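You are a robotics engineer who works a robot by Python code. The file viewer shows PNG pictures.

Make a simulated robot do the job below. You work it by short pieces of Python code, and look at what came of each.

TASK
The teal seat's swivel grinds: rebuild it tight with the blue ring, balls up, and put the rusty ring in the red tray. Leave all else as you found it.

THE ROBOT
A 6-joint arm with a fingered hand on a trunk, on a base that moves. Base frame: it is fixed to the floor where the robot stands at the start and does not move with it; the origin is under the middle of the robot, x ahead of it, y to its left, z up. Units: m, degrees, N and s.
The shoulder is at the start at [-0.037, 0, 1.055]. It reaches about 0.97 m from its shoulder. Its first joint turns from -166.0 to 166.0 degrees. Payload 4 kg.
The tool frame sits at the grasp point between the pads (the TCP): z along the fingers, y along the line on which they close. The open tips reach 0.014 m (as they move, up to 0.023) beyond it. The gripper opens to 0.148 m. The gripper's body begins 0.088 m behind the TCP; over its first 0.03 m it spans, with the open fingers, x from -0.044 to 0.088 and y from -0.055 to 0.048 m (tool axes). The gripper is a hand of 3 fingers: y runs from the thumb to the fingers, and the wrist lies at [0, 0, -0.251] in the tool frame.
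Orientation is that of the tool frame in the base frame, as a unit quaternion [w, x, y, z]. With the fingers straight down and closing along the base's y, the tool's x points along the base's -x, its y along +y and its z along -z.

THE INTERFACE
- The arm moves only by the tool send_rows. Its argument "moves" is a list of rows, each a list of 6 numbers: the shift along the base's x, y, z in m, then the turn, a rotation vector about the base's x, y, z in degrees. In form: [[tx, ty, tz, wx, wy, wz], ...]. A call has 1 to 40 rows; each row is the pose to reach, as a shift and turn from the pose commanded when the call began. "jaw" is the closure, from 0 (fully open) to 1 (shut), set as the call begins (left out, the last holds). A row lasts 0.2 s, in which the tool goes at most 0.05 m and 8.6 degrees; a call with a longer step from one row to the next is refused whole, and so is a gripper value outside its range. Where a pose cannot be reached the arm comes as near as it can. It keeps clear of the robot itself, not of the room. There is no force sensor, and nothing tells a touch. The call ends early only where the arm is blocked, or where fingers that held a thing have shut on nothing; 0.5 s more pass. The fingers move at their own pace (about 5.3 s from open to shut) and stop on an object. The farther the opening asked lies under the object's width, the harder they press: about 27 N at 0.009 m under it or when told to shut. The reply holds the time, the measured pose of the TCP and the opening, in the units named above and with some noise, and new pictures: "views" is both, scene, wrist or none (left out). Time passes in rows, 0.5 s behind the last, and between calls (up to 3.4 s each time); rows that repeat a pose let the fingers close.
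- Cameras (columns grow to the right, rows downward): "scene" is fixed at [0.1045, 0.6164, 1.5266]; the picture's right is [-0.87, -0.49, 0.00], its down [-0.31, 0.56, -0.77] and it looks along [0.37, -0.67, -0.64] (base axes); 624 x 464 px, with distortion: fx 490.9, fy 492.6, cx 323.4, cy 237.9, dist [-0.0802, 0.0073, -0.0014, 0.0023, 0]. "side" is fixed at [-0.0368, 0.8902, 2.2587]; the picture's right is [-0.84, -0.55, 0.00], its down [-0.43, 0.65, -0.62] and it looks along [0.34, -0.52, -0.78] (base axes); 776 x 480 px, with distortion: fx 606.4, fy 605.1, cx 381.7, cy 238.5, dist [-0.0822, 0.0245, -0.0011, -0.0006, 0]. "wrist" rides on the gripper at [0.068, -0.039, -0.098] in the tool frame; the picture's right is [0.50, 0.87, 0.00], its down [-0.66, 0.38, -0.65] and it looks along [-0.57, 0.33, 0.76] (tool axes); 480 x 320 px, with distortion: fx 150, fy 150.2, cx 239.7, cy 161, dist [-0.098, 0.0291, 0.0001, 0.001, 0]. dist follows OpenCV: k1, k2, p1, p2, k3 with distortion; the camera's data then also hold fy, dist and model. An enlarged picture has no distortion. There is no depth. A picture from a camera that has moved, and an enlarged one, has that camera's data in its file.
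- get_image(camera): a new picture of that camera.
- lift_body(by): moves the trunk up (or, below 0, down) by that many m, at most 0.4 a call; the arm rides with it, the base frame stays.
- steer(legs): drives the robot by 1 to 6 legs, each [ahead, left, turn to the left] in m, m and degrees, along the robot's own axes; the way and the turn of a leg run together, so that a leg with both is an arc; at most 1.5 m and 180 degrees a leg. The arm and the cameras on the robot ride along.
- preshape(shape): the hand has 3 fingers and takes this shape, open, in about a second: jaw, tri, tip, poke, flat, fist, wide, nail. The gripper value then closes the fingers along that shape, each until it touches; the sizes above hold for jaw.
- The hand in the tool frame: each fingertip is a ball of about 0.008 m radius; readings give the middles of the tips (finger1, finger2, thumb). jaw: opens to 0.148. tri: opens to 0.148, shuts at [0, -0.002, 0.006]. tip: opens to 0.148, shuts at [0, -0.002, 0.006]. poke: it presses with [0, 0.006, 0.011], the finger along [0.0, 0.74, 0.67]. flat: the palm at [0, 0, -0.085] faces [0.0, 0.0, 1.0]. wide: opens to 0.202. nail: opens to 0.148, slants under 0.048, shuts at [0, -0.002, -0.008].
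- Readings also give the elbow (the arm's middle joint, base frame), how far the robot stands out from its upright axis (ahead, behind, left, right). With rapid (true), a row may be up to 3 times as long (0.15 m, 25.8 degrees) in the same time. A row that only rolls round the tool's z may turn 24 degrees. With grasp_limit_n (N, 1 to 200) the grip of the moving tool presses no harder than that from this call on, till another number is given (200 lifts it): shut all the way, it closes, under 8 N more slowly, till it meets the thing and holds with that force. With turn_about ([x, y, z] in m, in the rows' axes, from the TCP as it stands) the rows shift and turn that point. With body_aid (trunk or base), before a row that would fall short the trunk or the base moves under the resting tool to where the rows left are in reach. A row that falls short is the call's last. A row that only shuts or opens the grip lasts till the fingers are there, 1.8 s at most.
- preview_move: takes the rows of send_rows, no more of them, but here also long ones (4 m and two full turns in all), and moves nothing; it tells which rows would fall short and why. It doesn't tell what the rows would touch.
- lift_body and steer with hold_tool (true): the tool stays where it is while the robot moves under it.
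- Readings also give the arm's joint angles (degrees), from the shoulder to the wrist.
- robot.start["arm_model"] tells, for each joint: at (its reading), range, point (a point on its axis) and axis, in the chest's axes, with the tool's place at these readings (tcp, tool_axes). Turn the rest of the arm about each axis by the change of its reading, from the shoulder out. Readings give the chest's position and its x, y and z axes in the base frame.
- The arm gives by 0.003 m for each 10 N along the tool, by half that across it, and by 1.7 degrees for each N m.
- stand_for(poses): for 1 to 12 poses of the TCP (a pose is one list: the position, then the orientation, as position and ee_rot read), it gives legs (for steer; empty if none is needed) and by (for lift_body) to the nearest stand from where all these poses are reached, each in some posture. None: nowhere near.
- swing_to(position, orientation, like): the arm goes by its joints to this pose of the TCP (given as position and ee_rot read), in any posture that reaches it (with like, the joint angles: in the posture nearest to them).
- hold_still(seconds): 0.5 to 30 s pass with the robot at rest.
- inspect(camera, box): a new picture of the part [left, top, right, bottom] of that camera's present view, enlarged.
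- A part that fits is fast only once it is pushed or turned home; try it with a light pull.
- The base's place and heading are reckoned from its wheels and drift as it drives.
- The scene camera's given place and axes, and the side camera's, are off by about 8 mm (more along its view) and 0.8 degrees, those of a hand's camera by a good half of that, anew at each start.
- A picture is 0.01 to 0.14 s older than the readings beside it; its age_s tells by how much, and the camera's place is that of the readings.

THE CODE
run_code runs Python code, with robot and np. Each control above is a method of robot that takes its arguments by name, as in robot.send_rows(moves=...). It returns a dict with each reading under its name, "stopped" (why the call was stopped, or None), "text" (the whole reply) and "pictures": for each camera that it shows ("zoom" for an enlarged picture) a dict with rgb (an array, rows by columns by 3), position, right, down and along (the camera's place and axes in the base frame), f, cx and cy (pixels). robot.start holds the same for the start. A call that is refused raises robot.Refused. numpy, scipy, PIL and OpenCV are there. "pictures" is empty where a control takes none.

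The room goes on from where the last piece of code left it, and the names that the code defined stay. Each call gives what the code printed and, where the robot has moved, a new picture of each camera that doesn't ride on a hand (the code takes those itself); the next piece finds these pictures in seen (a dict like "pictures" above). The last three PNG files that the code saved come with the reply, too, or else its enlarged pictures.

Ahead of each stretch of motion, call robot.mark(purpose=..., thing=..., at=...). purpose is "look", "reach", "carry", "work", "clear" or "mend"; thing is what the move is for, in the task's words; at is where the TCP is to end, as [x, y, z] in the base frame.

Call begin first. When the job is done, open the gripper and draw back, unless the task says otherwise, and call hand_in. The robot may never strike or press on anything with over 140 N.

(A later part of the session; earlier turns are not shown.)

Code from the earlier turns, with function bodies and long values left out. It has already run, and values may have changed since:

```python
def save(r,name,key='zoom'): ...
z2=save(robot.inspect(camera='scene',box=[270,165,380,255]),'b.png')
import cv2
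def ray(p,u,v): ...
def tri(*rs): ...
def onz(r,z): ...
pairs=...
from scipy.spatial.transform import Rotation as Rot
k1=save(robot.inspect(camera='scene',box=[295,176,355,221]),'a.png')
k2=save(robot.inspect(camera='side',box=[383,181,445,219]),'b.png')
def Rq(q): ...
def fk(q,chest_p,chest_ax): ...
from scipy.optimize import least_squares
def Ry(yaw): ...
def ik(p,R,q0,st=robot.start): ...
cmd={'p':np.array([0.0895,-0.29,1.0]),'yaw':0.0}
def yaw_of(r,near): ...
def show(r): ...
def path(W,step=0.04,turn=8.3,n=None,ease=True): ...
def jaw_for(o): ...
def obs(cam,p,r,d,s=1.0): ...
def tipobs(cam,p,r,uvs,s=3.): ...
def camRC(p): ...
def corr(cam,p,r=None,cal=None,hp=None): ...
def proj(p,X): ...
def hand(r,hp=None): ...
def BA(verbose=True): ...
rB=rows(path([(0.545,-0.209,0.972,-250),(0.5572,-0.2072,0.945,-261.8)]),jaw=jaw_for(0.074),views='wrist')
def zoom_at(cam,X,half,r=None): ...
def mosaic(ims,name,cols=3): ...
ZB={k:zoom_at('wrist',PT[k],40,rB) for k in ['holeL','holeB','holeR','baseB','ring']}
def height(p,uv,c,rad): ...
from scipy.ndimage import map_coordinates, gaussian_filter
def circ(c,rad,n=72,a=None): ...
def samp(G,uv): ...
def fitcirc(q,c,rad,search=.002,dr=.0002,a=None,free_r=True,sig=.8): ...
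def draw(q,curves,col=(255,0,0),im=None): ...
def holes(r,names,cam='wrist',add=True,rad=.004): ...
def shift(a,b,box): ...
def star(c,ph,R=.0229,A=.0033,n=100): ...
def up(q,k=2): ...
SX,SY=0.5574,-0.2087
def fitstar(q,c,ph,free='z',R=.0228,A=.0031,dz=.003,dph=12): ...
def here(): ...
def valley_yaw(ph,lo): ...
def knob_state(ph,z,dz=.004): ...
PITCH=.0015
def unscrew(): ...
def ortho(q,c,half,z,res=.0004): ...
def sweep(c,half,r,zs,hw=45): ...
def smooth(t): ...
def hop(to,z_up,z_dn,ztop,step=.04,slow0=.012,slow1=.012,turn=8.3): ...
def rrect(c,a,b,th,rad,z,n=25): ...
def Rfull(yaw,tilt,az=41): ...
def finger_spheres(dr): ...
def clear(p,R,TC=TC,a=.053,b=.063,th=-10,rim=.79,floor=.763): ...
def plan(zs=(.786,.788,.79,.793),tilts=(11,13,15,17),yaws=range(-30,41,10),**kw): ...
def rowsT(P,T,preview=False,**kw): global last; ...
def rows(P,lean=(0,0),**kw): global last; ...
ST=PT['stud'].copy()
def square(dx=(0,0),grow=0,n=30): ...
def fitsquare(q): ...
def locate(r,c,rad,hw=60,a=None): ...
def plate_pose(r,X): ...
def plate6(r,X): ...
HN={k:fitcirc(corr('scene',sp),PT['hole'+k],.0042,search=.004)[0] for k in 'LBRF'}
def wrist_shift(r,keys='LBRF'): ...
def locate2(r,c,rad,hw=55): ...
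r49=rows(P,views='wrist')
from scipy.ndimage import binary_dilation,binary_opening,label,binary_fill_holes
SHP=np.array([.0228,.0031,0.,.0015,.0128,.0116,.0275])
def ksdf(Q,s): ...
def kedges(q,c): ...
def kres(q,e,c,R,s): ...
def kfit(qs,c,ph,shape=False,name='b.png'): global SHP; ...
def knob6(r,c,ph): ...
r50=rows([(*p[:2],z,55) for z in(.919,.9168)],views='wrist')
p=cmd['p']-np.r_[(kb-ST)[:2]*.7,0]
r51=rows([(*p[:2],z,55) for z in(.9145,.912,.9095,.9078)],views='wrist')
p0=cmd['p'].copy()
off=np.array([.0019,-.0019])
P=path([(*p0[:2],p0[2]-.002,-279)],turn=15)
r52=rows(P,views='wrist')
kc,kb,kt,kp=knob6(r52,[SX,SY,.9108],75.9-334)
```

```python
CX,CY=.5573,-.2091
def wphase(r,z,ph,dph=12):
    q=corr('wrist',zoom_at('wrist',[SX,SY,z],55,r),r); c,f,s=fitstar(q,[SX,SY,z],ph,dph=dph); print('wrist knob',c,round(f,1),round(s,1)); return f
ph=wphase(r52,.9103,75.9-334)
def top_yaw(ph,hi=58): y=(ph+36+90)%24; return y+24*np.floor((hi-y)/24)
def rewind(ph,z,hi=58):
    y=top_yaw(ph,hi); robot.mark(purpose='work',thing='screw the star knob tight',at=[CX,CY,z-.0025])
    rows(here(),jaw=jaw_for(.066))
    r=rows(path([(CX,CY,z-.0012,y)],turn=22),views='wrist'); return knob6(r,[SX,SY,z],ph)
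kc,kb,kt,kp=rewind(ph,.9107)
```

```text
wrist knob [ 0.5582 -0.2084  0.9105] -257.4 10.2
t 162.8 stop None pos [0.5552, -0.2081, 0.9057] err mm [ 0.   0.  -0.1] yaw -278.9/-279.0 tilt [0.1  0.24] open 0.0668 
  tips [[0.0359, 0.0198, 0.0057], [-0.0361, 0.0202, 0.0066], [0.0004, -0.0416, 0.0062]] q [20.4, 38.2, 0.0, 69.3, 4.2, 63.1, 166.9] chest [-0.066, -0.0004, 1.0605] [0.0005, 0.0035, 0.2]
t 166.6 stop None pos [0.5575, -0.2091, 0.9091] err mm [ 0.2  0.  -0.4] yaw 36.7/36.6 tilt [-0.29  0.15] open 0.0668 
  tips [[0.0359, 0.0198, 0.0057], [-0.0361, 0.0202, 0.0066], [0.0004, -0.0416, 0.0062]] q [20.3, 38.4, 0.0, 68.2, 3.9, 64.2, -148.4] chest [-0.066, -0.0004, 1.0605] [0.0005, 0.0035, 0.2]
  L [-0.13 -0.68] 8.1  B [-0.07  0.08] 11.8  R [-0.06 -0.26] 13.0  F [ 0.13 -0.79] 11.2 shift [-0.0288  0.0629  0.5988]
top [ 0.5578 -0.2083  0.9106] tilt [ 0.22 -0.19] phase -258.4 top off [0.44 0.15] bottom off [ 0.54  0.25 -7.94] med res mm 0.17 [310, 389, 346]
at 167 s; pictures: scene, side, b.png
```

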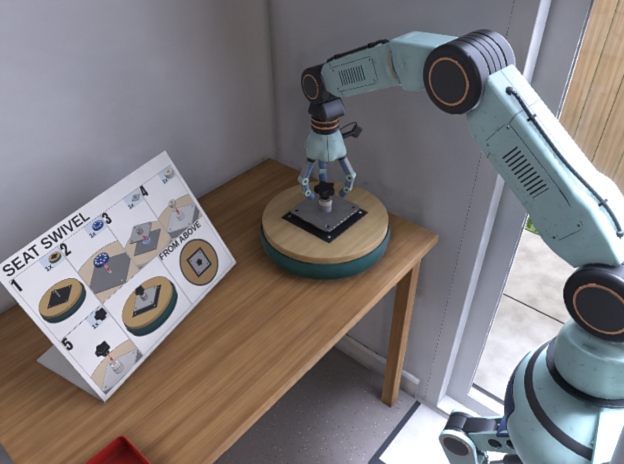

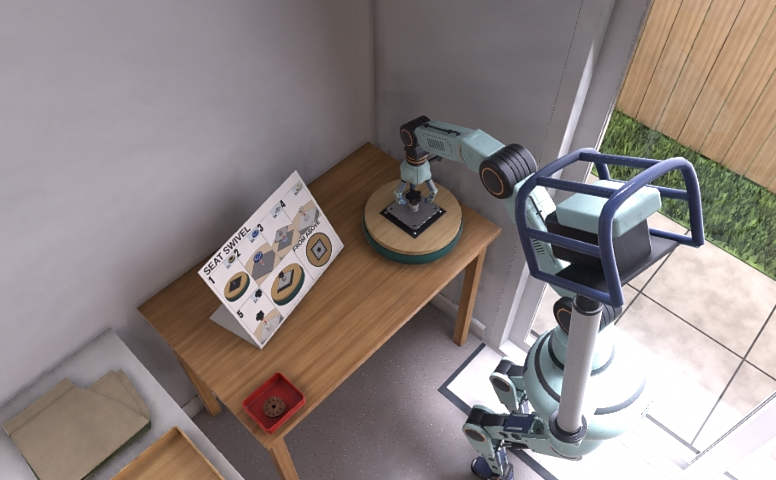

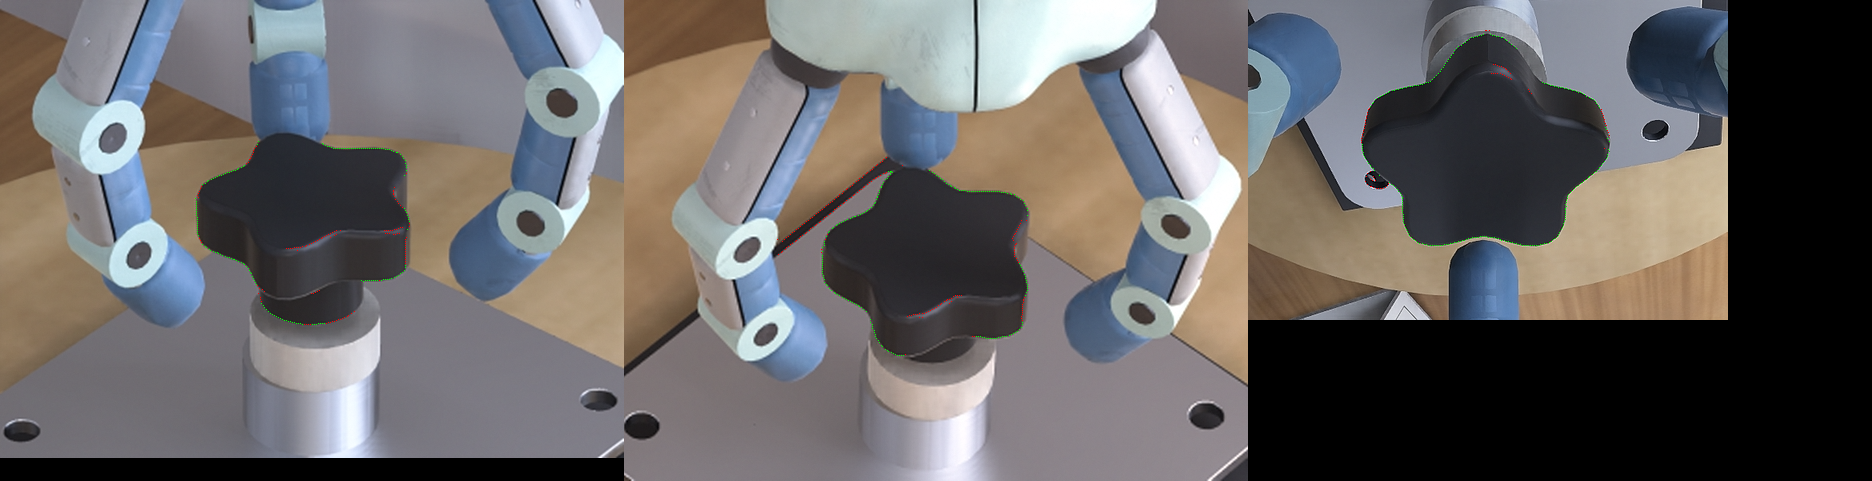

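```python
def screw(kp,z,end=-279.5):
    rows(here(),jaw=1.0,grasp_limit_n=200); d=end-cmd['yaw']
    r=rows(path([(CX,CY,cmd['p'][2]+PITCH*d/360,end)],turn=20),views='wrist'); assert r['stopped'] is None
    z=z+PITCH*d/360; return wphase(r,z-.0004,kp+d),z
for i in range(2):
    ph,z=screw(kp,kc[2]); kc,kb,kt,kp=rewind(ph,z); print('expected z',z)
    assert abs(kc[2]-z)<.0007
```

```text
t 169.0 stop None pos [0.5569, -0.2107, 0.9081] err mm [-0.4 -1.6 -1.4] yaw 36.7/36.6 tilt [-0.4   0.11] open 0.0428 
  tips [[0.024, 0.0133, 0.0052], [-0.0219, 0.0132, 0.0052], [0.0001, -0.0277, 0.0053]] q [20.3, 38.5, 0.0, 68.0, 3.9, 64.3, -148.4] chest [-0.066, 0.0007, 1.0601] [0.0005, 0.0035, 0.2]
t 172.8 stop None pos [0.557, -0.2113, 0.9077] err mm [-0.3 -2.2 -0.5] yaw -279.5/-279.5 tilt [-0.16  0.01] open 0.0426 
  tips [[0.0225, 0.0123, 0.0047], [-0.0235, 0.0119, 0.007], [0.0001, -0.0277, 0.0053]] q [20.2, 38.5, 0.0, 68.2, 3.8, 64.0, 167.9] chest [-0.0656, 0.0005, 1.0601] [0.0005, 0.0035, 0.2]
wrist knob [ 0.5567 -0.209   0.9076] -577.1 10.0
t 174.7 stop None pos [0.5576, -0.208, 0.9084] err mm [0.3 1.1 0.2] yaw -279.2/-279.5 tilt [-0.34 -0.14] open 0.0658 
  tips [[0.036, 0.0211, 0.0061], [-0.0362, 0.0199, 0.0055], [-0.0006, -0.0403, 0.0058]] q [20.2, 38.3, 0.0, 68.4, 3.8, 63.9, 167.7] chest [-0.0661, 0.001, 1.0601] [0.0005, 0.0035, 0.2]
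t 178.7 stop None pos [0.5577, -0.2108, 0.9083] err mm [ 0.4 -1.7  0.2] yaw 53.0/52.9 tilt [-0.15  0.05] open 0.0653 
  tips [[0.036, 0.0199, 0.0062], [-0.0363, 0.0211, 0.0063], [-0.0006, -0.0403, 0.0058]] q [20.3, 38.4, 0.0, 68.3, 3.9, 63.9, -164.7] chest [-0.0662, 0.001, 1.0601] [0.0005, 0.0035, 0.2]
  L [ 0.15 -0.93] 11.5  B [ 0.17 -0.01] 11.7  R [ 0.28 -0.4 ] 12.9  F [ 0.6 -1.3] 11.5 shift [-0.3344  0.1889  0.8567]
top [ 0.5575 -0.2082  0.9093] tilt [-0.17  0.08] phase -575.9 top off [0.19 0.31] bottom off [ 0.15  0.23 -9.27] med res mm 0.14 [306, 310, 273]
expected z 0.909279359495649
t 181.1 stop None pos [0.5577, -0.2075, 0.9069] err mm [ 0.4  1.6 -1.2] yaw 53.1/52.9 tilt [-0.2   0.15] open 0.0399 
  tips [[0.0244, 0.0158, 0.0053], [-0.0255, 0.0153, 0.0055], [-0.0007, -0.0233, 0.0054]] q [20.2, 38.5, 0.0, 68.3, 3.9, 63.9, -164.8] chest [-0.0657, 0.001, 1.0601] [0.0005, 0.0035, 0.2]
t 185.2 stop None pos [0.5572, -0.209, 0.9063] err mm [-0.1  0.1 -0.4] yaw -279.3/-279.5 tilt [-0.16  0.01] open 0.0399 
  tips [[0.0244, 0.0155, 0.0054], [-0.027, 0.0141, 0.006], [0.0002, -0.0242, 0.0051]] q [20.2, 38.5, 0.0, 68.4, 3.9, 63.8, 167.8] chest [-0.066, 0.0011, 1.0601] [0.0005, 0.0035, 0.2]
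wrist knob [ 0.5578 -0.2085  0.9071] -908.2 9.7
t 186.8 stop None pos [0.5575, -0.2105, 0.9068] err mm [ 0.2 -1.4  0.1] yaw -279.3/-279.5 tilt [-0.16  0.01] open 0.0675 
  tips [[0.037, 0.02, 0.0061], [-0.0358, 0.0204, 0.0057], [-0.0004, -0.0412, 0.0046]] q [20.3, 38.6, 0.0, 68.2, 3.8, 63.8, 167.6] chest [-0.0661, 0.001, 1.0601] [0.0005, 0.0035, 0.2]
t 190.7 stop None pos [0.557, -0.2087, 0.9059] err mm [-0.3  0.4 -0.8] yaw 58.4/57.8 tilt [-0.06  0.1 ] open 0.0675 
  tips [[0.037, 0.02, 0.0061], [-0.0358, 0.0204, 0.0057], [-0.0004, -0.0412, 0.0046]] q [20.3, 38.5, 0.0, 68.4, 3.9, 63.7, -170.1] chest [-0.0661, 0.001, 1.0601] [0.0005, 0.0035, 0.2]
  L [ 0.32 -0.49] 11.1  B [ 0.77 -0.35] 11.5  R [ 0.17 -1.3 ] 13.5  F [-0.11 -1.5 ] 4.1 shift [-0.3572  0.8585 -0.3979]
top [ 0.5575 -0.2084  0.9079] tilt [-0.1  -0.24] phase -909.2 top off [0.18 0.06] bottom off [  0.29   0.01 -10.65] med res mm 0.15 [275, 269, 268]
expected z 0.9078840036472499
at 191 s; pictures: scene, side, b.png
```

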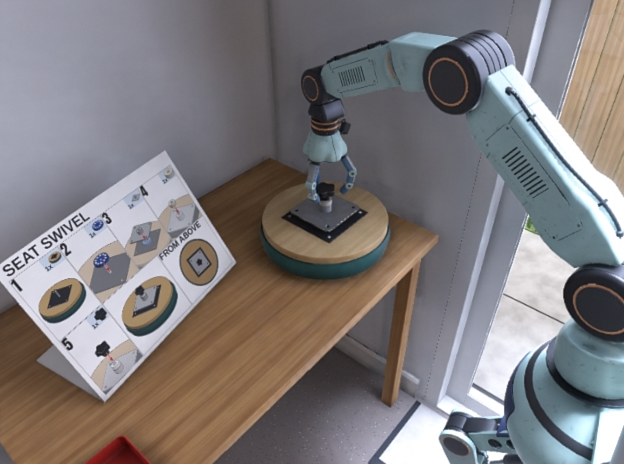

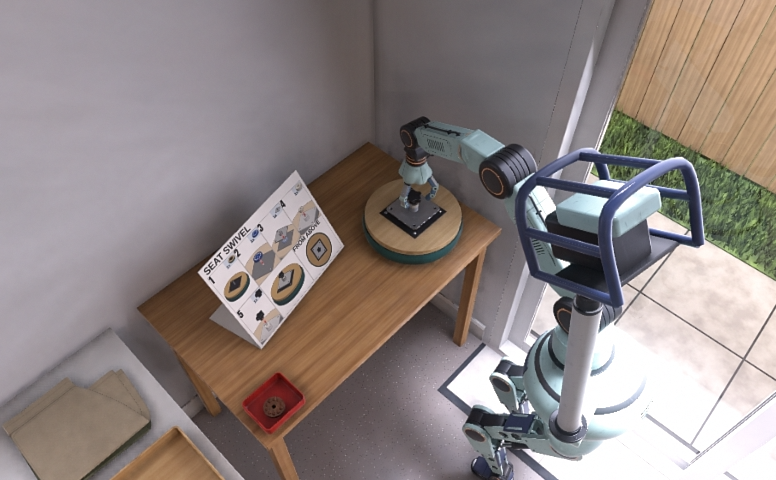

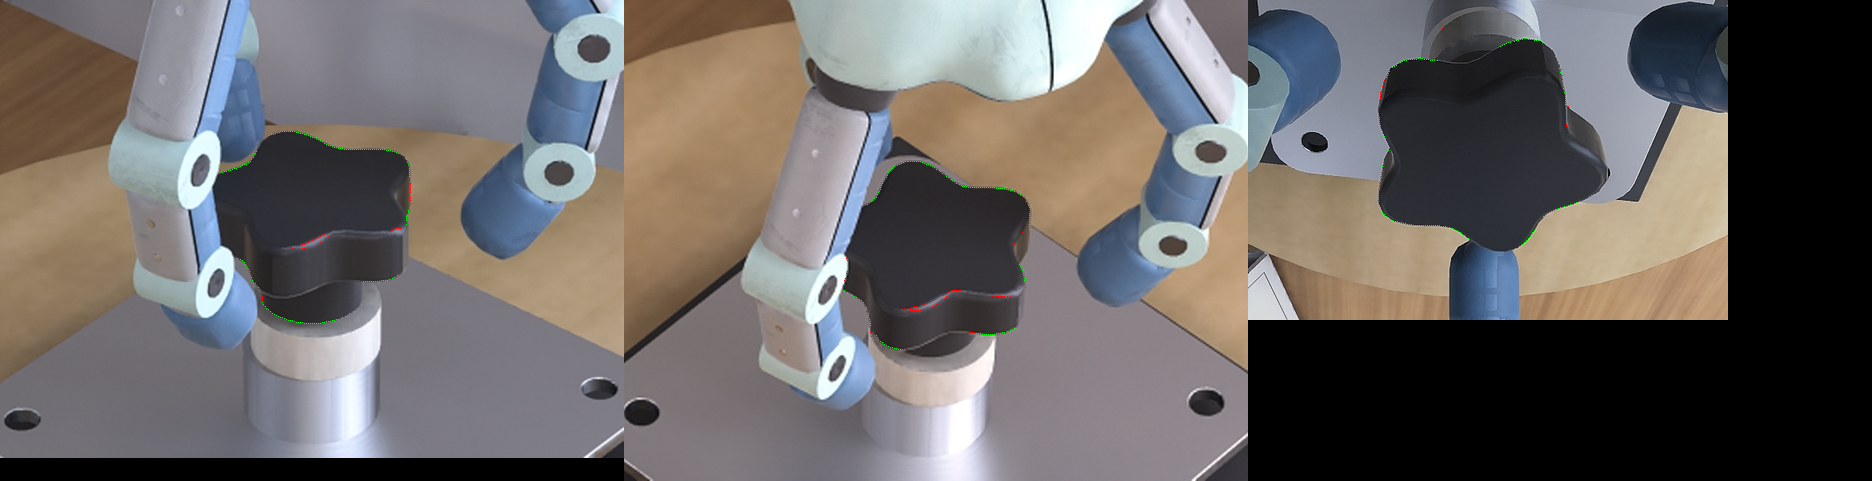

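```python
ph,z=screw(kp,kc[2]); kc,kb,kt,kp=rewind(ph,z,hi=-66); print('expected z',z,'turned',75.9-kp)
```

```text
t 193.3 stop None pos [0.5573, -0.2084, 0.9054] err mm [ 0.   0.7 -1.3] yaw 58.2/57.8 tilt [-0.1  -0.06] open 0.0449 
  tips [[0.0204, 0.0124, 0.0048], [-0.0256, 0.0141, 0.0045], [0.0009, -0.0286, 0.0042]] q [20.2, 38.5, 0.0, 68.5, 3.9, 63.6, -169.8] chest [-0.0657, 0.001, 1.0601] [0.0005, 0.0035, 0.2]
t 197.3 stop None pos [0.5584, -0.2089, 0.9054] err mm [1.1 0.2 0.1] yaw -279.3/-279.5 tilt [0.01 0.16] open 0.0442 
  tips [[0.0218, 0.0119, 0.0048], [-0.0256, 0.0141, 0.0045], [0.0009, -0.0286, 0.0042]] q [20.2, 38.6, 0.0, 68.6, 4.0, 63.3, 167.7] chest [-0.0658, 0.0012, 1.0601] [0.0005, 0.0035, 0.2]
wrist knob [ 0.5583 -0.2083  0.906 ] -1243.7 8.8
t 199.0 stop None pos [0.5574, -0.2094, 0.9058] err mm [ 0.1 -0.3  0.5] yaw -279.1/-279.5 tilt [-0.01 -0.16] open 0.0659 
  tips [[0.0361, 0.0205, 0.006], [-0.0359, 0.0207, 0.0058], [-0.0003, -0.0412, 0.0059]] q [20.3, 38.5, 0.0, 68.7, 3.9, 63.3, 167.4] chest [-0.0661, 0.001, 1.0601] [0.0005, 0.0035, 0.2]
t 201.4 stop None pos [0.5574, -0.2095, 0.9058] err mm [ 0.1 -0.4  0.5] yaw -85.4/-85.7 tilt [ 0.17 -0.16] open 0.0667 
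  tips [[0.0361, 0.0205, 0.006], [-0.0353, 0.02, 0.0055], [-0.0003, -0.0412, 0.0059]] q [20.2, 38.4, 0.0, 68.9, 3.8, 63.1, -26.2] chest [-0.0662, 0.001, 1.0601] [0.0005, 0.0035, 0.2]
  L [ 3.51 -0.86] 4.7  B [-1.56  0.72] 1.3  R [-1.34 -0.55] 6.9  F [-0.95 -0.49] 12.4 shift [0.9201 0.4755 0.0234]
top [ 0.5577 -0.2088  0.9061] tilt [-0.77 -0.28] phase -1244.0 top off [ 0.39 -0.34] bottom off [  0.52  -0.71 -12.4 ] med res mm 0.19 [309, 291, 308]
expected z 0.9064811720117744 turned 1319.8733651824848
at 201 s; pictures: scene, side, b.png
```

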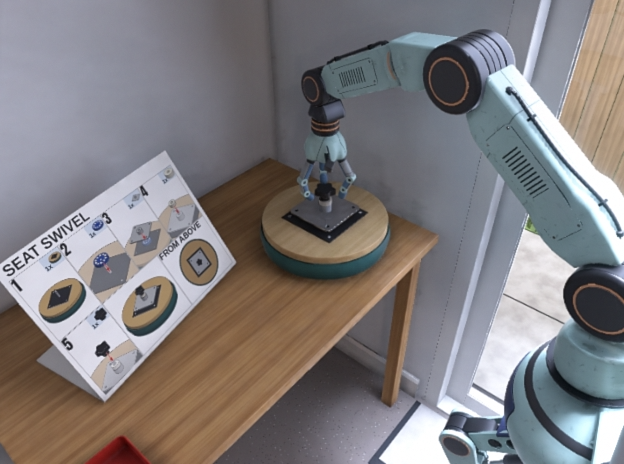

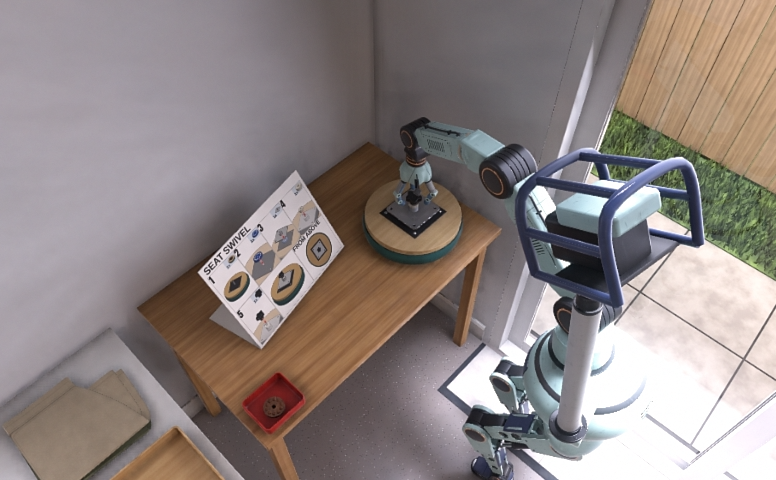

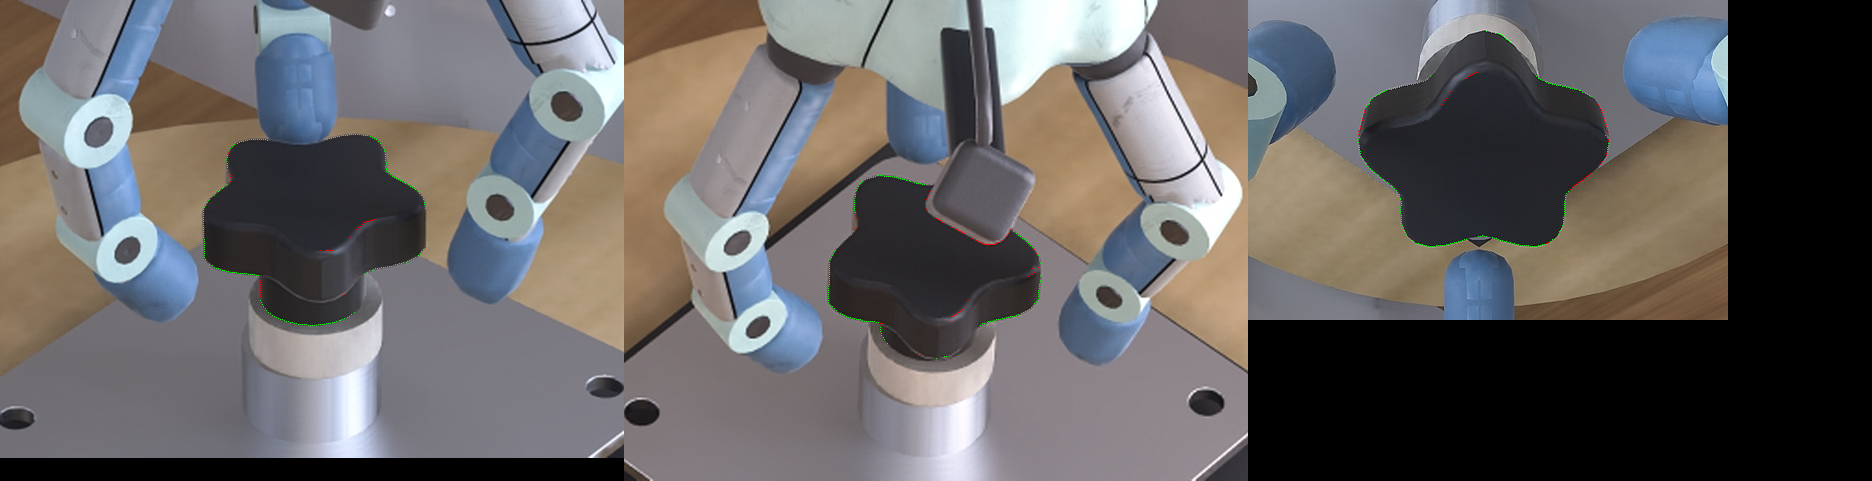

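```python
ref=zoom_at('scene',[SX,SY,.84],52); qr=corr('scene',ref)
RV={k:onz(ray(corr('scene',z2),*pairs[k][0]),.8315) for k in('rivL','rivF','rivR')}
def track(p,X):
    u,v=np.round(proj(qr,X)[0]).astype(int); T=ref['rgb'][v-12:v+13,u-15:u+16]; u0,v0=max(u-60,0),max(v-60,0); M=cv2.matchTemplate(p['rgb'][v0:v+61,u0:u+61],T,cv2.TM_CCOEFF_NORMED)
    j,i=np.unravel_index(M[1:-1,1:-1].argmax(),M[1:-1,1:-1].shape); j+=1;i+=1; sub=lambda a,b,c:.5*(a-c)/(a-2*b+c)
    return onz(ray(qr,u0+i+15+sub(*M[j,i-1:i+2]),v0+j+12+sub(*M[j-1:j+2,i])),X[2])-onz(ray(qr,u,v),X[2])+X
def turn_of(p,Xs):
    A=np.array(Xs)[:,:2]; B=np.array([track(p,X) for X in Xs])[:,:2]; a=A-A.mean(0); b=B-B.mean(0)
    return np.degrees(np.arctan2((a[:,0]*b[:,1]-a[:,1]*b[:,0]).sum(),(a*b).sum()))
def monitor(r,guess):
    p=zoom_at('scene',[SX,SY,.84],52); seat=turn_of(p,list(RV.values())); plate=turn_of(p,[HN[k] for k in 'LFR'])
    ph=wphase(r,.9057,guess,dph=18); lag=yaw_of(r,cmd['yaw'])-cmd['yaw']
    print('>>> turned %.1f lag %.2f knob-cmd %.1f seat %.2f plate %.2f'%(75.9-ph,lag,ph-cmd['yaw'],seat,plate)); return ph,lag,seat,p
r=rows(here(),jaw=1.0,grasp_limit_n=200,views='wrist'); ph,lag,seat,p=monitor(r,kp); rel0=ph-cmd['yaw']
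for d in (30,25,25,20,15,15,15,15):
    r=rows(path([(CX,CY,cmd['p'][2]-PITCH*d/360,cmd['yaw']-d)],turn=8,ease=False),views='wrist'); ph,lag,seat,p=monitor(r,ph-d+5)
    if r['stopped'] or lag>1.5 or abs(seat)>.5 or ph-cmd['yaw']-rel0>6: break
mosaic([p,zoom_at('wrist',[SX,SY,.9],70,r)],'a.png')
```

```text
t 204.2 stop None pos [0.5566, -0.21, 0.905] err mm [-0.7 -0.9 -0.3] yaw -85.7/-85.7 tilt [ 0.01 -0.32] open 0.044 
  tips [[0.026, 0.0139, 0.0058], [-0.0206, 0.011, 0.0052], [0.0003, -0.0296, 0.0056]] q [20.2, 38.4, 0.0, 69.0, 3.7, 63.0, -25.9] chest [-0.0659, 0.0009, 1.0601] [0.0005, 0.0035, 0.2]
wrist knob [ 0.5583 -0.2081  0.9085] -1244.5 8.1
>>> turned 1320.4 lag 0.04 knob-cmd -1158.7 seat 0.00 plate 0.00
t 205.4 stop None pos [0.5563, -0.2097, 0.9049] err mm [-1.  -0.6 -0.3] yaw -115.6/-115.7 tilt [ 0.06 -0.1 ] open 0.0441 
  tips [[0.026, 0.0139, 0.0058], [-0.0206, 0.011, 0.0052], [0.0003, -0.0296, 0.0056]] q [20.2, 38.4, 0.0, 69.0, 3.8, 63.0, 3.9] chest [-0.0661, 0.0009, 1.0601] [0.0005, 0.0035, 0.2]
wrist knob [ 0.558  -0.2086  0.9045] -1274.5 7.6
>>> turned 1350.4 lag 0.17 knob-cmd -1158.8 seat -0.00 plate -0.01
t 206.6 stop None pos [0.5573, -0.2079, 0.9048] err mm [ 0.   1.2 -0.3] yaw -140.5/-140.7 tilt [-0.11 -0.04] open 0.0441 
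  tips [[0.0262, 0.0149, 0.0055], [-0.0206, 0.011, 0.0052], [-0.0003, -0.03, 0.0052]] q [20.2, 38.6, 0.0, 68.6, 3.8, 63.4, 28.8] chest [-0.0663, 0.0011, 1.0601] [0.0005, 0.0035, 0.2]
wrist knob [ 0.5565 -0.2084  0.905 ] -1299.6 7.3
>>> turned 1375.5 lag 0.26 knob-cmd -1158.9 seat 0.00 plate -0.01
t 207.8 stop None pos [0.5571, -0.2076, 0.9048] err mm [-0.2  1.5 -0.1] yaw -165.5/-165.7 tilt [-0.21 -0.14] open 0.044 
  tips [[0.0262, 0.0149, 0.0055], [-0.0206, 0.011, 0.0052], [0.0004, -0.0284, 0.0047]] q [20.2, 38.6, 0.0, 68.7, 3.8, 63.4, 54.0] chest [-0.0666, 0.0005, 1.06] [0.0005, 0.0035, 0.2]
wrist knob [ 0.5577 -0.209   0.9052] -1325.6 6.4
>>> turned 1401.5 lag 0.22 knob-cmd -1159.8 seat 0.00 plate -0.02
t 208.7 stop None pos [0.557, -0.2081, 0.9044] err mm [-0.3  1.  -0.5] yaw -185.7/-185.7 tilt [ 0. -0.] open 0.0441 
  tips [[0.0249, 0.0149, 0.0049], [-0.0206, 0.011, 0.0052], [0.0004, -0.0284, 0.0047]] q [20.1, 38.4, 0.0, 69.0, 3.9, 63.1, 74.1] chest [-0.0664, 0.0003, 1.06] [0.0005, 0.0035, 0.2]
wrist knob [ 0.5573 -0.2085  0.9067] -1345.7 6.7
>>> turned 1421.6 lag 0.02 knob-cmd -1160.0 seat 0.00 plate -0.02
t 209.4 stop None pos [0.5572, -0.2079, 0.9043] err mm [-0.1  1.2 -0.5] yaw -200.6/-200.7 tilt [-0.04 -0.23] open 0.044 
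  tips [[0.0249, 0.0149, 0.0049], [-0.0201, 0.0122, 0.0051], [0.0004, -0.0284, 0.0047]] q [20.0, 38.5, 0.0, 69.0, 3.6, 63.1, 89.3] chest [-0.0665, 0.0004, 1.06] [0.0005, 0.0035, 0.2]
wrist knob [ 0.5571 -0.2074  0.9071] -1357.8 6.2
>>> turned 1433.7 lag 0.13 knob-cmd -1157.0 seat 0.00 plate -0.02
t 210.1 stop None pos [0.5574, -0.2077, 0.9043] err mm [ 0.1  1.4 -0.4] yaw -215.6/-215.7 tilt [-0.55  0.18] open 0.0439 
  tips [[0.0249, 0.0149, 0.0049], [-0.0201, 0.0122, 0.0051], [0.0004, -0.0284, 0.0047]] q [20.1, 38.7, 0.0, 68.5, 3.9, 63.7, 104.1] chest [-0.0663, 0.0003, 1.06] [0.0005, 0.0035, 0.2]
wrist knob [ 0.5573 -0.2094  0.9055] -1375.3 6.9
>>> turned 1451.2 lag 0.11 knob-cmd -1159.5 seat -0.01 plate -0.07
t 210.9 stop None pos [0.5577, -0.2056, 0.9044] err mm [ 0.4  3.5 -0.3] yaw -230.6/-230.7 tilt [-0.2  -0.16] open 0.0436 
  tips [[0.0249, 0.0149, 0.0049], [-0.0201, 0.0122, 0.0051], [0.0004, -0.0284, 0.0047]] q [20.0, 38.6, 0.0, 68.7, 3.7, 63.4, 119.2] chest [-0.0662, 0.0006, 1.06] [0.0005, 0.0035, 0.2]
wrist knob [ 0.5571 -0.2096  0.9071] -1389.6 7.1
>>> turned 1465.5 lag 0.18 knob-cmd -1158.9 seat -0.02 plate -0.37
t 211.6 stop None pos [0.558, -0.2056, 0.9044] err mm [ 0.7  3.5 -0.2] yaw -245.5/-245.7 tilt [-0.25  0.03] open 0.0436 
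  tips [[0.0256, 0.015, 0.0049], [-0.0201, 0.0122, 0.0051], [0.0004, -0.0284, 0.0047]] q [20.1, 38.7, 0.0, 68.5, 3.8, 63.5, 134.0] chest [-0.0663, 0.0006, 1.06] [0.0005, 0.0035, 0.2]
wrist knob [ 0.5576 -0.2083  0.9044] -1402.7 7.4
>>> turned 1478.6 lag 0.24 knob-cmd -1157.0 seat -0.01 plate -0.78
at 212 s; pictures: scene, side, a.png
```

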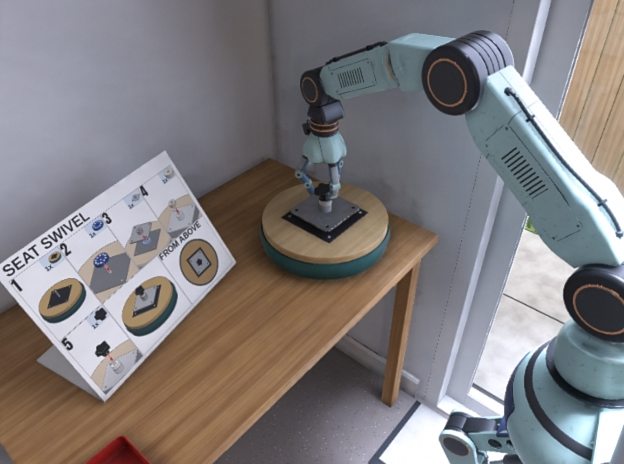

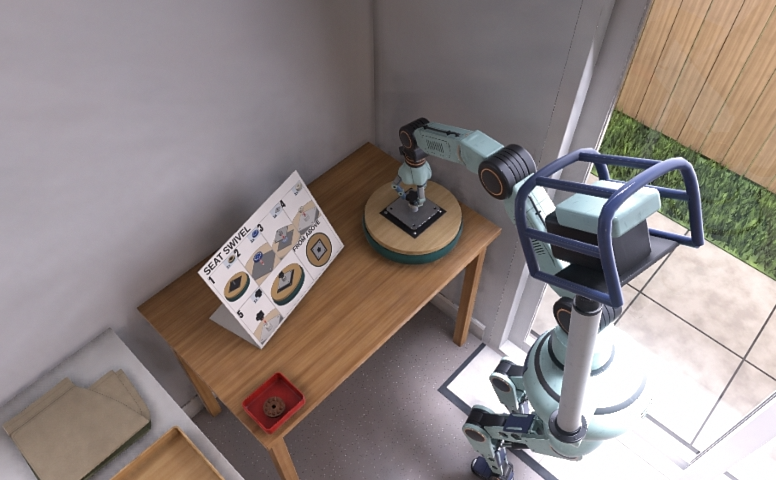

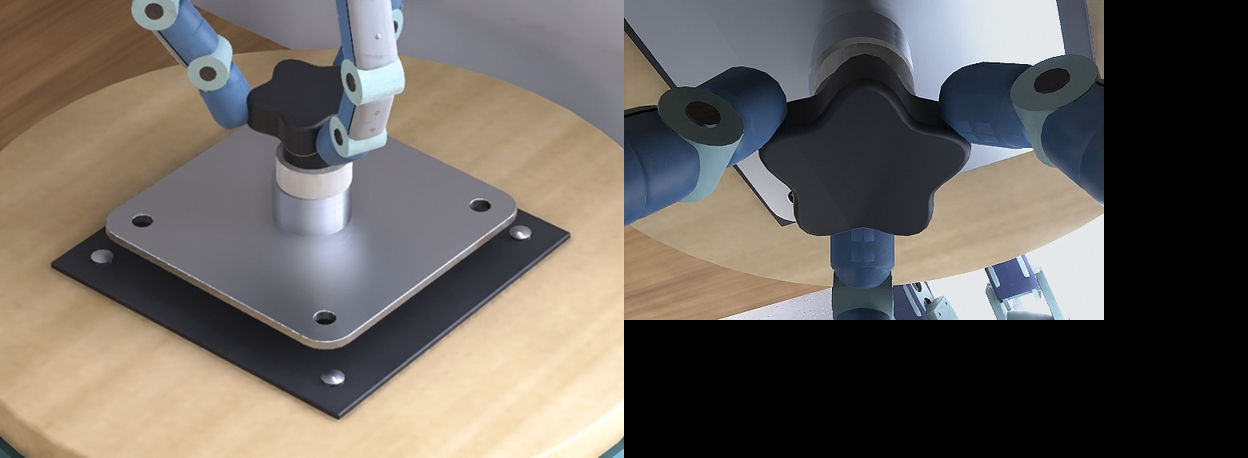

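```python
for d in (17,17):
    r=rows(path([(CX,CY,cmd['p'][2]-PITCH*d/360,cmd['yaw']-d)],turn=6,ease=False),views='wrist'); ph,lag,seat,p=monitor(r,ph-d+5)
    if r['stopped'] or lag>1.5 or abs(seat)>.5 or ph-cmd['yaw']-rel0>8: break
mosaic([p,zoom_at('wrist',[SX,SY,.9],70,r)],'a.png')
```

```text
t 212.5 stop None pos [0.5589, -0.2073, 0.904] err mm [ 1.6  1.8 -0.5] yaw -262.3/-262.7 tilt [-0.16 -0.01] open 0.0436 
  tips [[0.0256, 0.015, 0.0049], [-0.0201, 0.0126, 0.0048], [0.0004, -0.0284, 0.0047]] q [20.1, 38.6, 0.0, 68.6, 3.8, 63.3, 150.8] chest [-0.0663, 0.0006, 1.06] [0.0005, 0.0035, 0.2]
wrist knob [ 0.5574 -0.2087  0.9043] -1418.9 8.3
>>> turned 1494.8 lag 0.45 knob-cmd -1156.2 seat -0.03 plate -1.23
t 213.5 stop None pos [0.5583, -0.2058, 0.9035] err mm [ 1.   3.3 -1. ] yaw -279.0/-279.7 tilt [-0.15  0.17] open 0.0439 
  tips [[0.0282, 0.0137, 0.005], [-0.0179, 0.014, 0.0045], [-0.0006, -0.0274, 0.005]] q [20.0, 38.9, 0.0, 68.2, 3.8, 63.7, 167.6] chest [-0.0661, 0.0006, 1.06] [0.0005, 0.0035, 0.2]
wrist knob [ 0.557  -0.2089  0.906 ] -1432.0 8.4
>>> turned 1507.9 lag 0.74 knob-cmd -1152.3 seat -0.02 plate -1.56
at 213 s; pictures: scene, side, a.png
```

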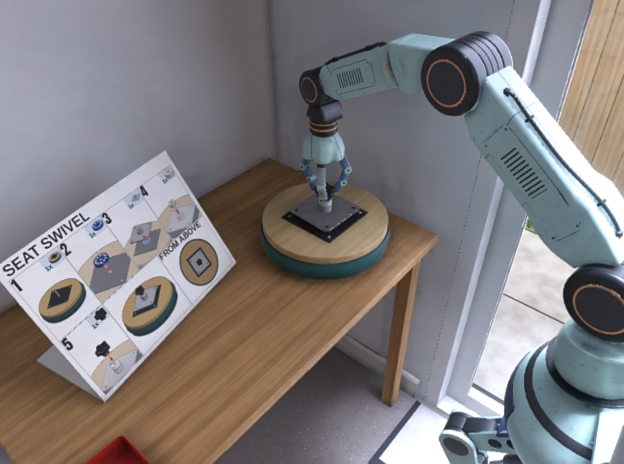

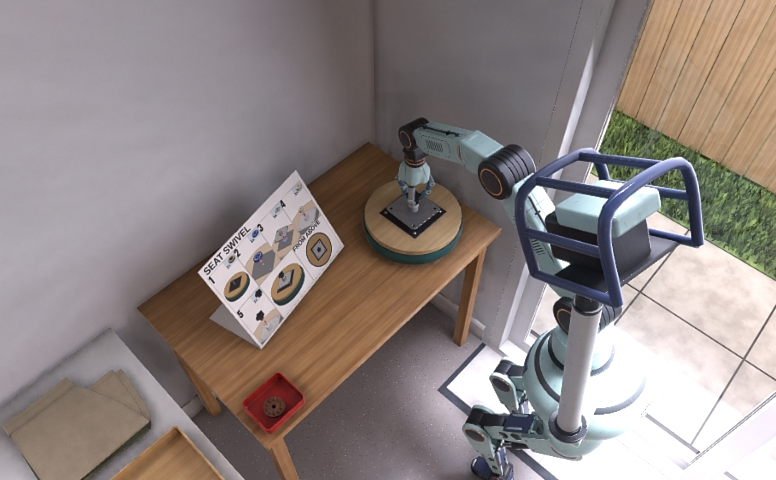

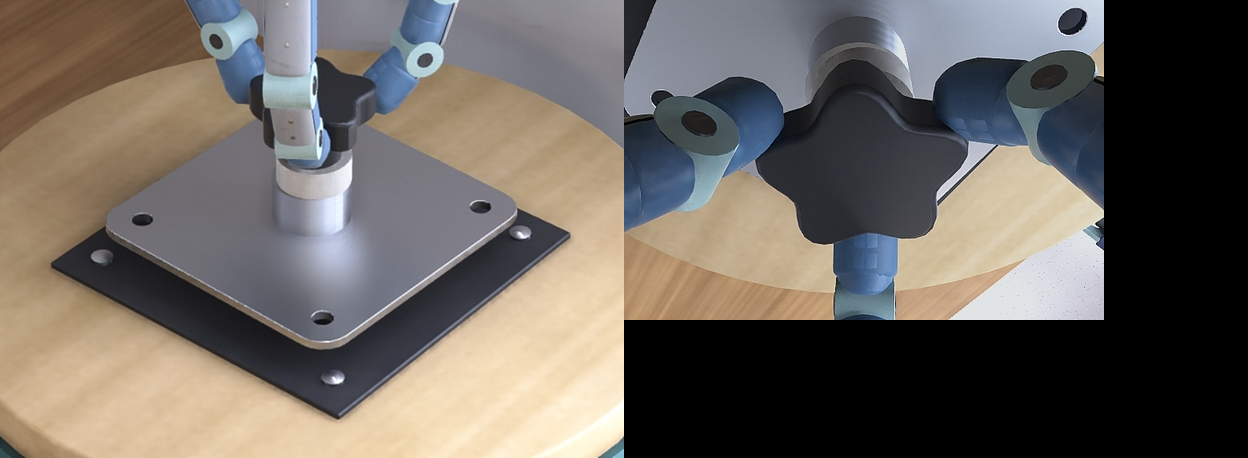

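```python
kc,kb,kt,kp=rewind(ph,.9058,hi=-195); print('turned',75.9-kp)
r=rows(here(),jaw=1.0,grasp_limit_n=200,views='wrist'); ph,lag,seat,p=monitor(r,kp); rel0=ph-cmd['yaw']
for d in (16,10,10,10,10,10):
    r=rows(path([(CX,CY,cmd['p'][2],cmd['yaw']-d)],turn=5.5,ease=False),views='wrist'); ph0=ph; ph,lag,seat,p=monitor(r,ph-d/2)
    if r['stopped'] or lag>2 or abs(seat)>.5 or ph-cmd['yaw']-rel0>14 or ph0-ph<3: break
mosaic([p,zoom_at('wrist',[SX,SY,.9],70,r)],'a.png')
```

```text
t 215.6 stop None pos [0.5578, -0.2081, 0.9036] err mm [ 0.5  1.  -0.9] yaw -279.4/-279.7 tilt [-0.09 -0.07] open 0.0658 
  tips [[0.0344, 0.019, 0.005], [-0.0346, 0.0213, 0.0059], [0.0003, -0.0408, 0.0066]] q [20.2, 38.8, 0.0, 68.2, 3.8, 63.6, 167.8] chest [-0.0664, 0.0001, 1.06] [0.0005, 0.0035, 0.2]
t 217.0 stop None pos [0.5577, -0.2084, 0.9037] err mm [ 0.4  0.7 -0.9] yaw -201.9/-202.0 tilt [-0.07 -0.34] open 0.0658 
  tips [[0.0344, 0.019, 0.005], [-0.0346, 0.0213, 0.0059], [0.0003, -0.0408, 0.0066]] q [20.1, 38.5, 0.0, 68.7, 3.6, 63.0, 90.5] chest [-0.0664, 0.0001, 1.06] [0.0005, 0.0035, 0.2]
  L [ 1.33 -0.14] 13.6  B [-0.54  0.62] 12.2  R [0.13 1.21] 6.5  F [2.12 0.75] 4.2 shift [-0.2822 -0.2057  0.5593]
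top [ 0.5575 -0.2082  0.9062] tilt [0.15 0.28] phase -1432.9 top off [0.21 0.29] bottom off [  0.08   0.36 -12.32] med res mm 0.12 [296, 293, 240]
turned 1508.8467402677734
t 219.0 stop None pos [0.558, -0.2092, 0.9034] err mm [ 0.7 -0.1 -1.2] yaw -202.0/-202.0 tilt [-0.11  0.02] open 0.0444 
  tips [[0.0241, 0.0127, 0.0044], [-0.0218, 0.012, 0.0048], [0.0004, -0.0304, 0.0047]] q [20.2, 38.7, 0.0, 68.4, 3.8, 63.4, 90.5] chest [-0.0662, 0.0001, 1.0598] [0.0005, 0.0035, 0.2]
wrist knob [ 0.5573 -0.2082  0.9067] -1432.9 6.6
>>> turned 1508.8 lag 0.04 knob-cmd -1230.9 seat -0.02 plate -1.49
t 220.1 stop None pos [0.5583, -0.211, 0.9038] err mm [ 1.  -1.9 -0.8] yaw -217.8/-218.0 tilt [-0.15 -0.07] open 0.0427 
  tips [[0.0243, 0.0076, 0.0042], [-0.0187, 0.0145, 0.0049], [-0.0005, -0.0258, 0.003]] q [20.2, 38.8, 0.0, 68.4, 3.7, 63.4, 106.2] chest [-0.0658, -0.0003, 1.0599] [0.0006, 0.0034, 0.2]
wrist knob [ 0.5575 -0.208   0.9055] -1433.5 8.6
>>> turned 1509.4 lag 0.24 knob-cmd -1215.5 seat -0.03 plate -1.54
at 220 s; pictures: scene, side, b.png, a.png
```

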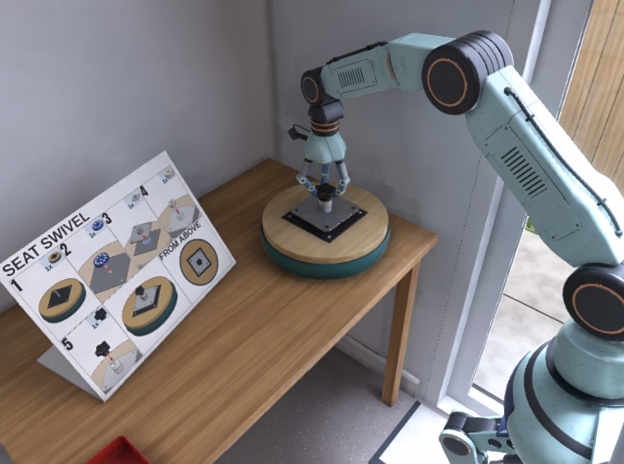

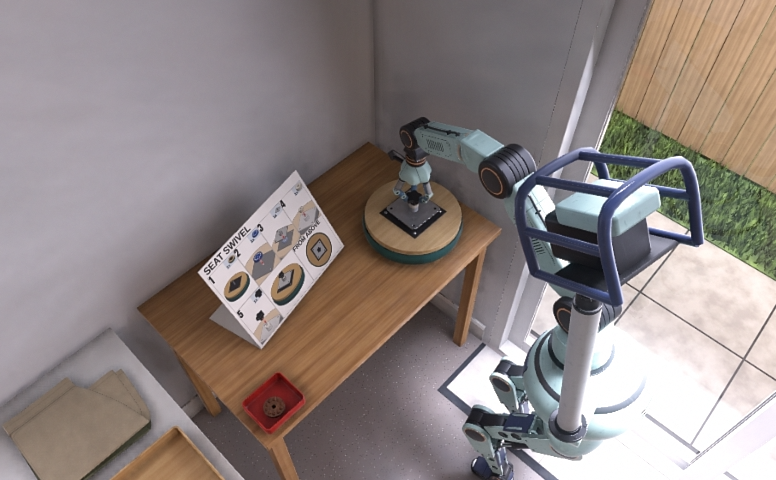

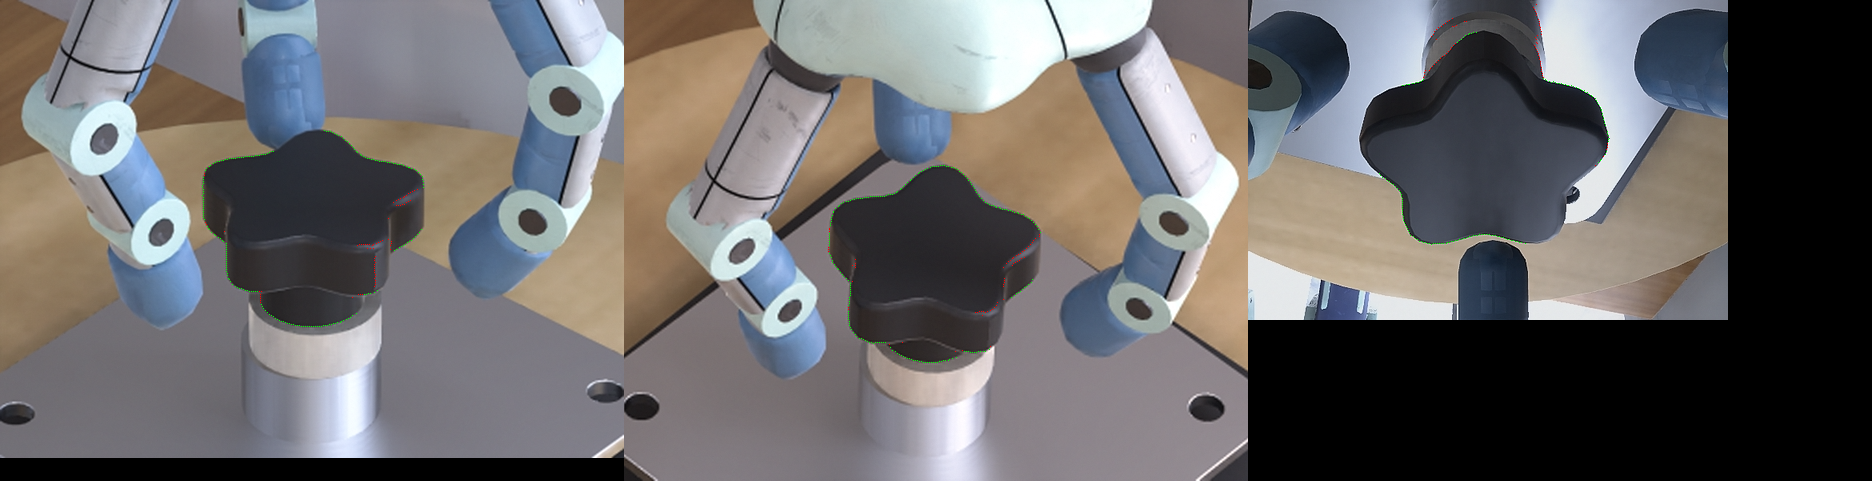

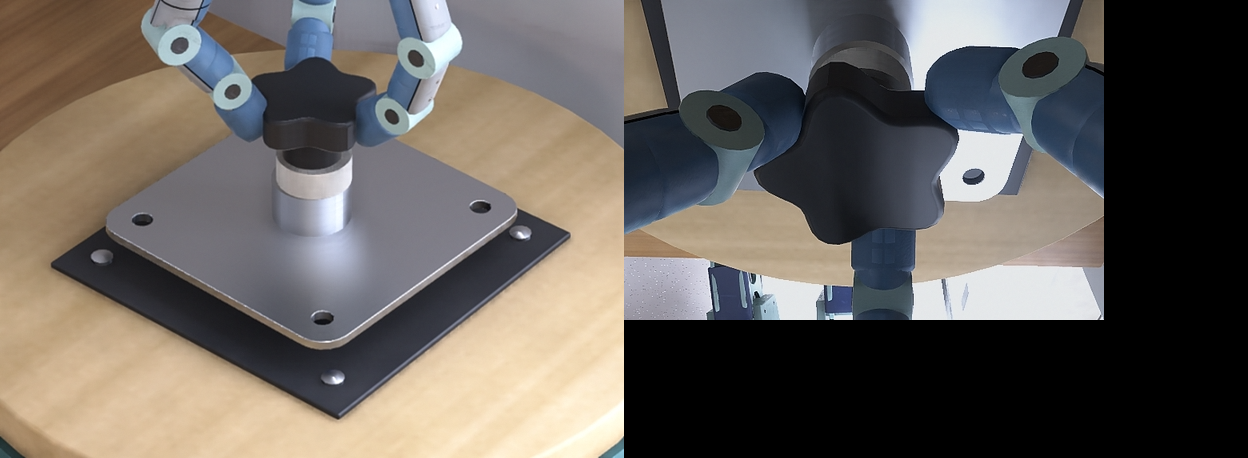

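```python
for d in (16,9):
    r=rows(path([(CX,CY,cmd['p'][2],cmd['yaw']-d)],turn=5.5,ease=False),views='wrist'); ph0=ph; ph,lag,seat,p=monitor(r,ph-d/2)
    if r['stopped'] or lag>2 or abs(seat)>.5: break
mosaic([p,zoom_at('wrist',[SX,SY,.9],70,r)],'a.png')
```

```text
t 221.2 stop None pos [0.5579, -0.2111, 0.9037] err mm [ 0.6 -2.  -0.9] yaw -232.9/-234.0 tilt [-0.05 -0.1 ] open 0.0423 
  tips [[0.0243, 0.0076, 0.0042], [-0.0194, 0.0157, 0.004], [0.0003, -0.0246, 0.0027]] q [20.3, 38.7, 0.0, 68.5, 3.7, 63.2, 121.3] chest [-0.0662, -0.0003, 1.0598] [0.0005, 0.0035, 0.2]
wrist knob [ 0.5572 -0.2092  0.9064] -1445.5 7.9
>>> turned 1521.4 lag 1.17 knob-cmd -1211.5 seat -0.03 plate -1.69
t 222.1 stop None pos [0.5568, -0.2104, 0.9023] err mm [-0.5 -1.3 -2.3] yaw -241.7/-243.0 tilt [-0.16 -0.04] open 0.0418 
  tips [[0.0243, 0.0076, 0.0042], [-0.0194, 0.0157, 0.004], [-0.0002, -0.0252, 0.0035]] q [20.3, 38.8, 0.0, 68.4, 3.6, 63.4, 130.1] chest [-0.0665, -0.0004, 1.0598] [0.0005, 0.0035, 0.2]
wrist knob [ 0.5574 -0.2086  0.9048] -1452.3 9.1
>>> turned 1528.2 lag 1.36 knob-cmd -1209.2 seat -0.03 plate -1.77
at 222 s; pictures: scene, side, a.png
```

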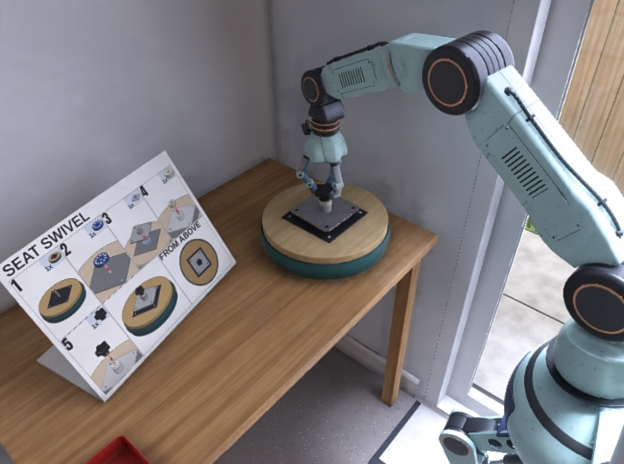

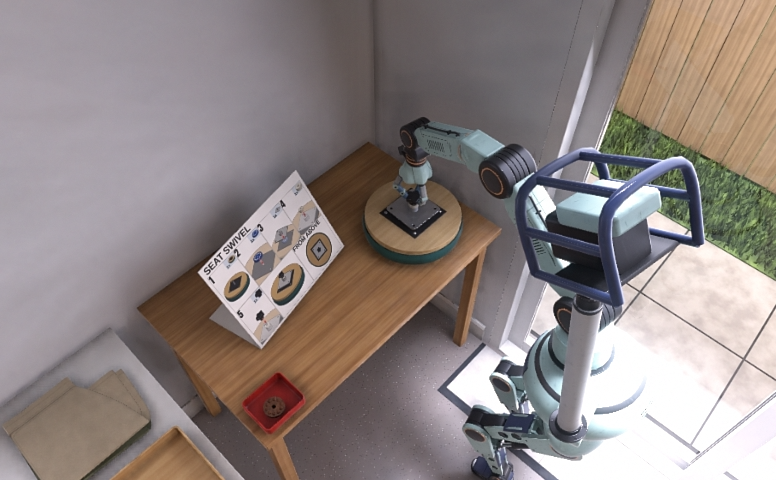

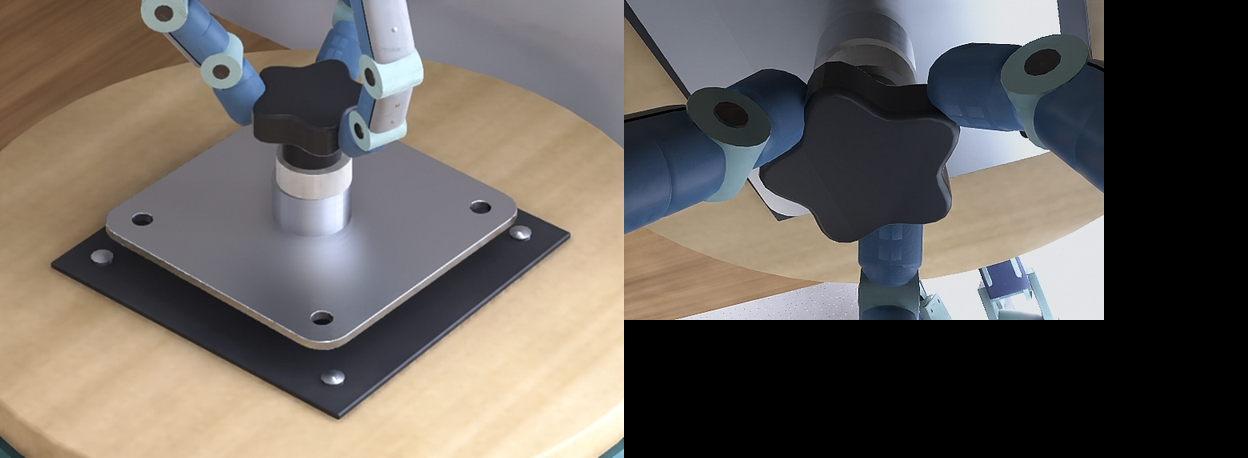

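```python
for d in (11,11,11):
    r=rows(path([(CX,CY,cmd['p'][2]-.0002,cmd['yaw']-d)],turn=5.6,ease=False),views='wrist'); ph0=ph; ph,lag,seat,p=monitor(r,ph-d/2)
    if r['stopped'] or lag>1.9 or abs(seat)>.4 or ph0-ph<5: break
mosaic([p,zoom_at('wrist',[SX,SY,.9],70,r)],'a.png')
```

```text
t 223.1 stop None pos [0.5571, -0.2118, 0.9054] err mm [-0.2 -2.7  1. ] yaw -252.3/-254.0 tilt [-0.09  0.07] open 0.0418 
  tips [[0.0243, 0.0076, 0.0042], [-0.0194, 0.0157, 0.004], [-0.0002, -0.0252, 0.0035]] q [20.4, 38.7, 0.0, 68.6, 3.9, 63.3, 140.5] chest [-0.0666, -0.0002, 1.0598] [0.0005, 0.0035, 0.2]
wrist knob [ 0.5581 -0.208   0.9063] -1463.4 7.9
>>> turned 1539.3 lag 1.71 knob-cmd -1209.3 seat -0.03 plate -1.79
t 223.8 stop None pos [0.5566, -0.2112, 0.9023] err mm [-0.7 -2.1 -1.9] yaw -262.6/-265.0 tilt [-0.24 -0.1 ] open 0.0424 
  tips [[0.0263, 0.0082, 0.0049], [-0.0177, 0.0162, 0.0049], [0.0, -0.025, 0.0025]] q [20.3, 38.8, 0.0, 68.5, 3.7, 63.5, 151.0] chest [-0.0667, -0.0001, 1.0618] [0.0005, 0.0035, 0.2]
wrist knob [ 0.5582 -0.2081  0.9058] -1469.5 9.6
>>> turned 1545.4 lag 2.43 knob-cmd -1204.5 seat -0.03 plate -1.81
at 224 s; pictures: scene, side, a.png
```

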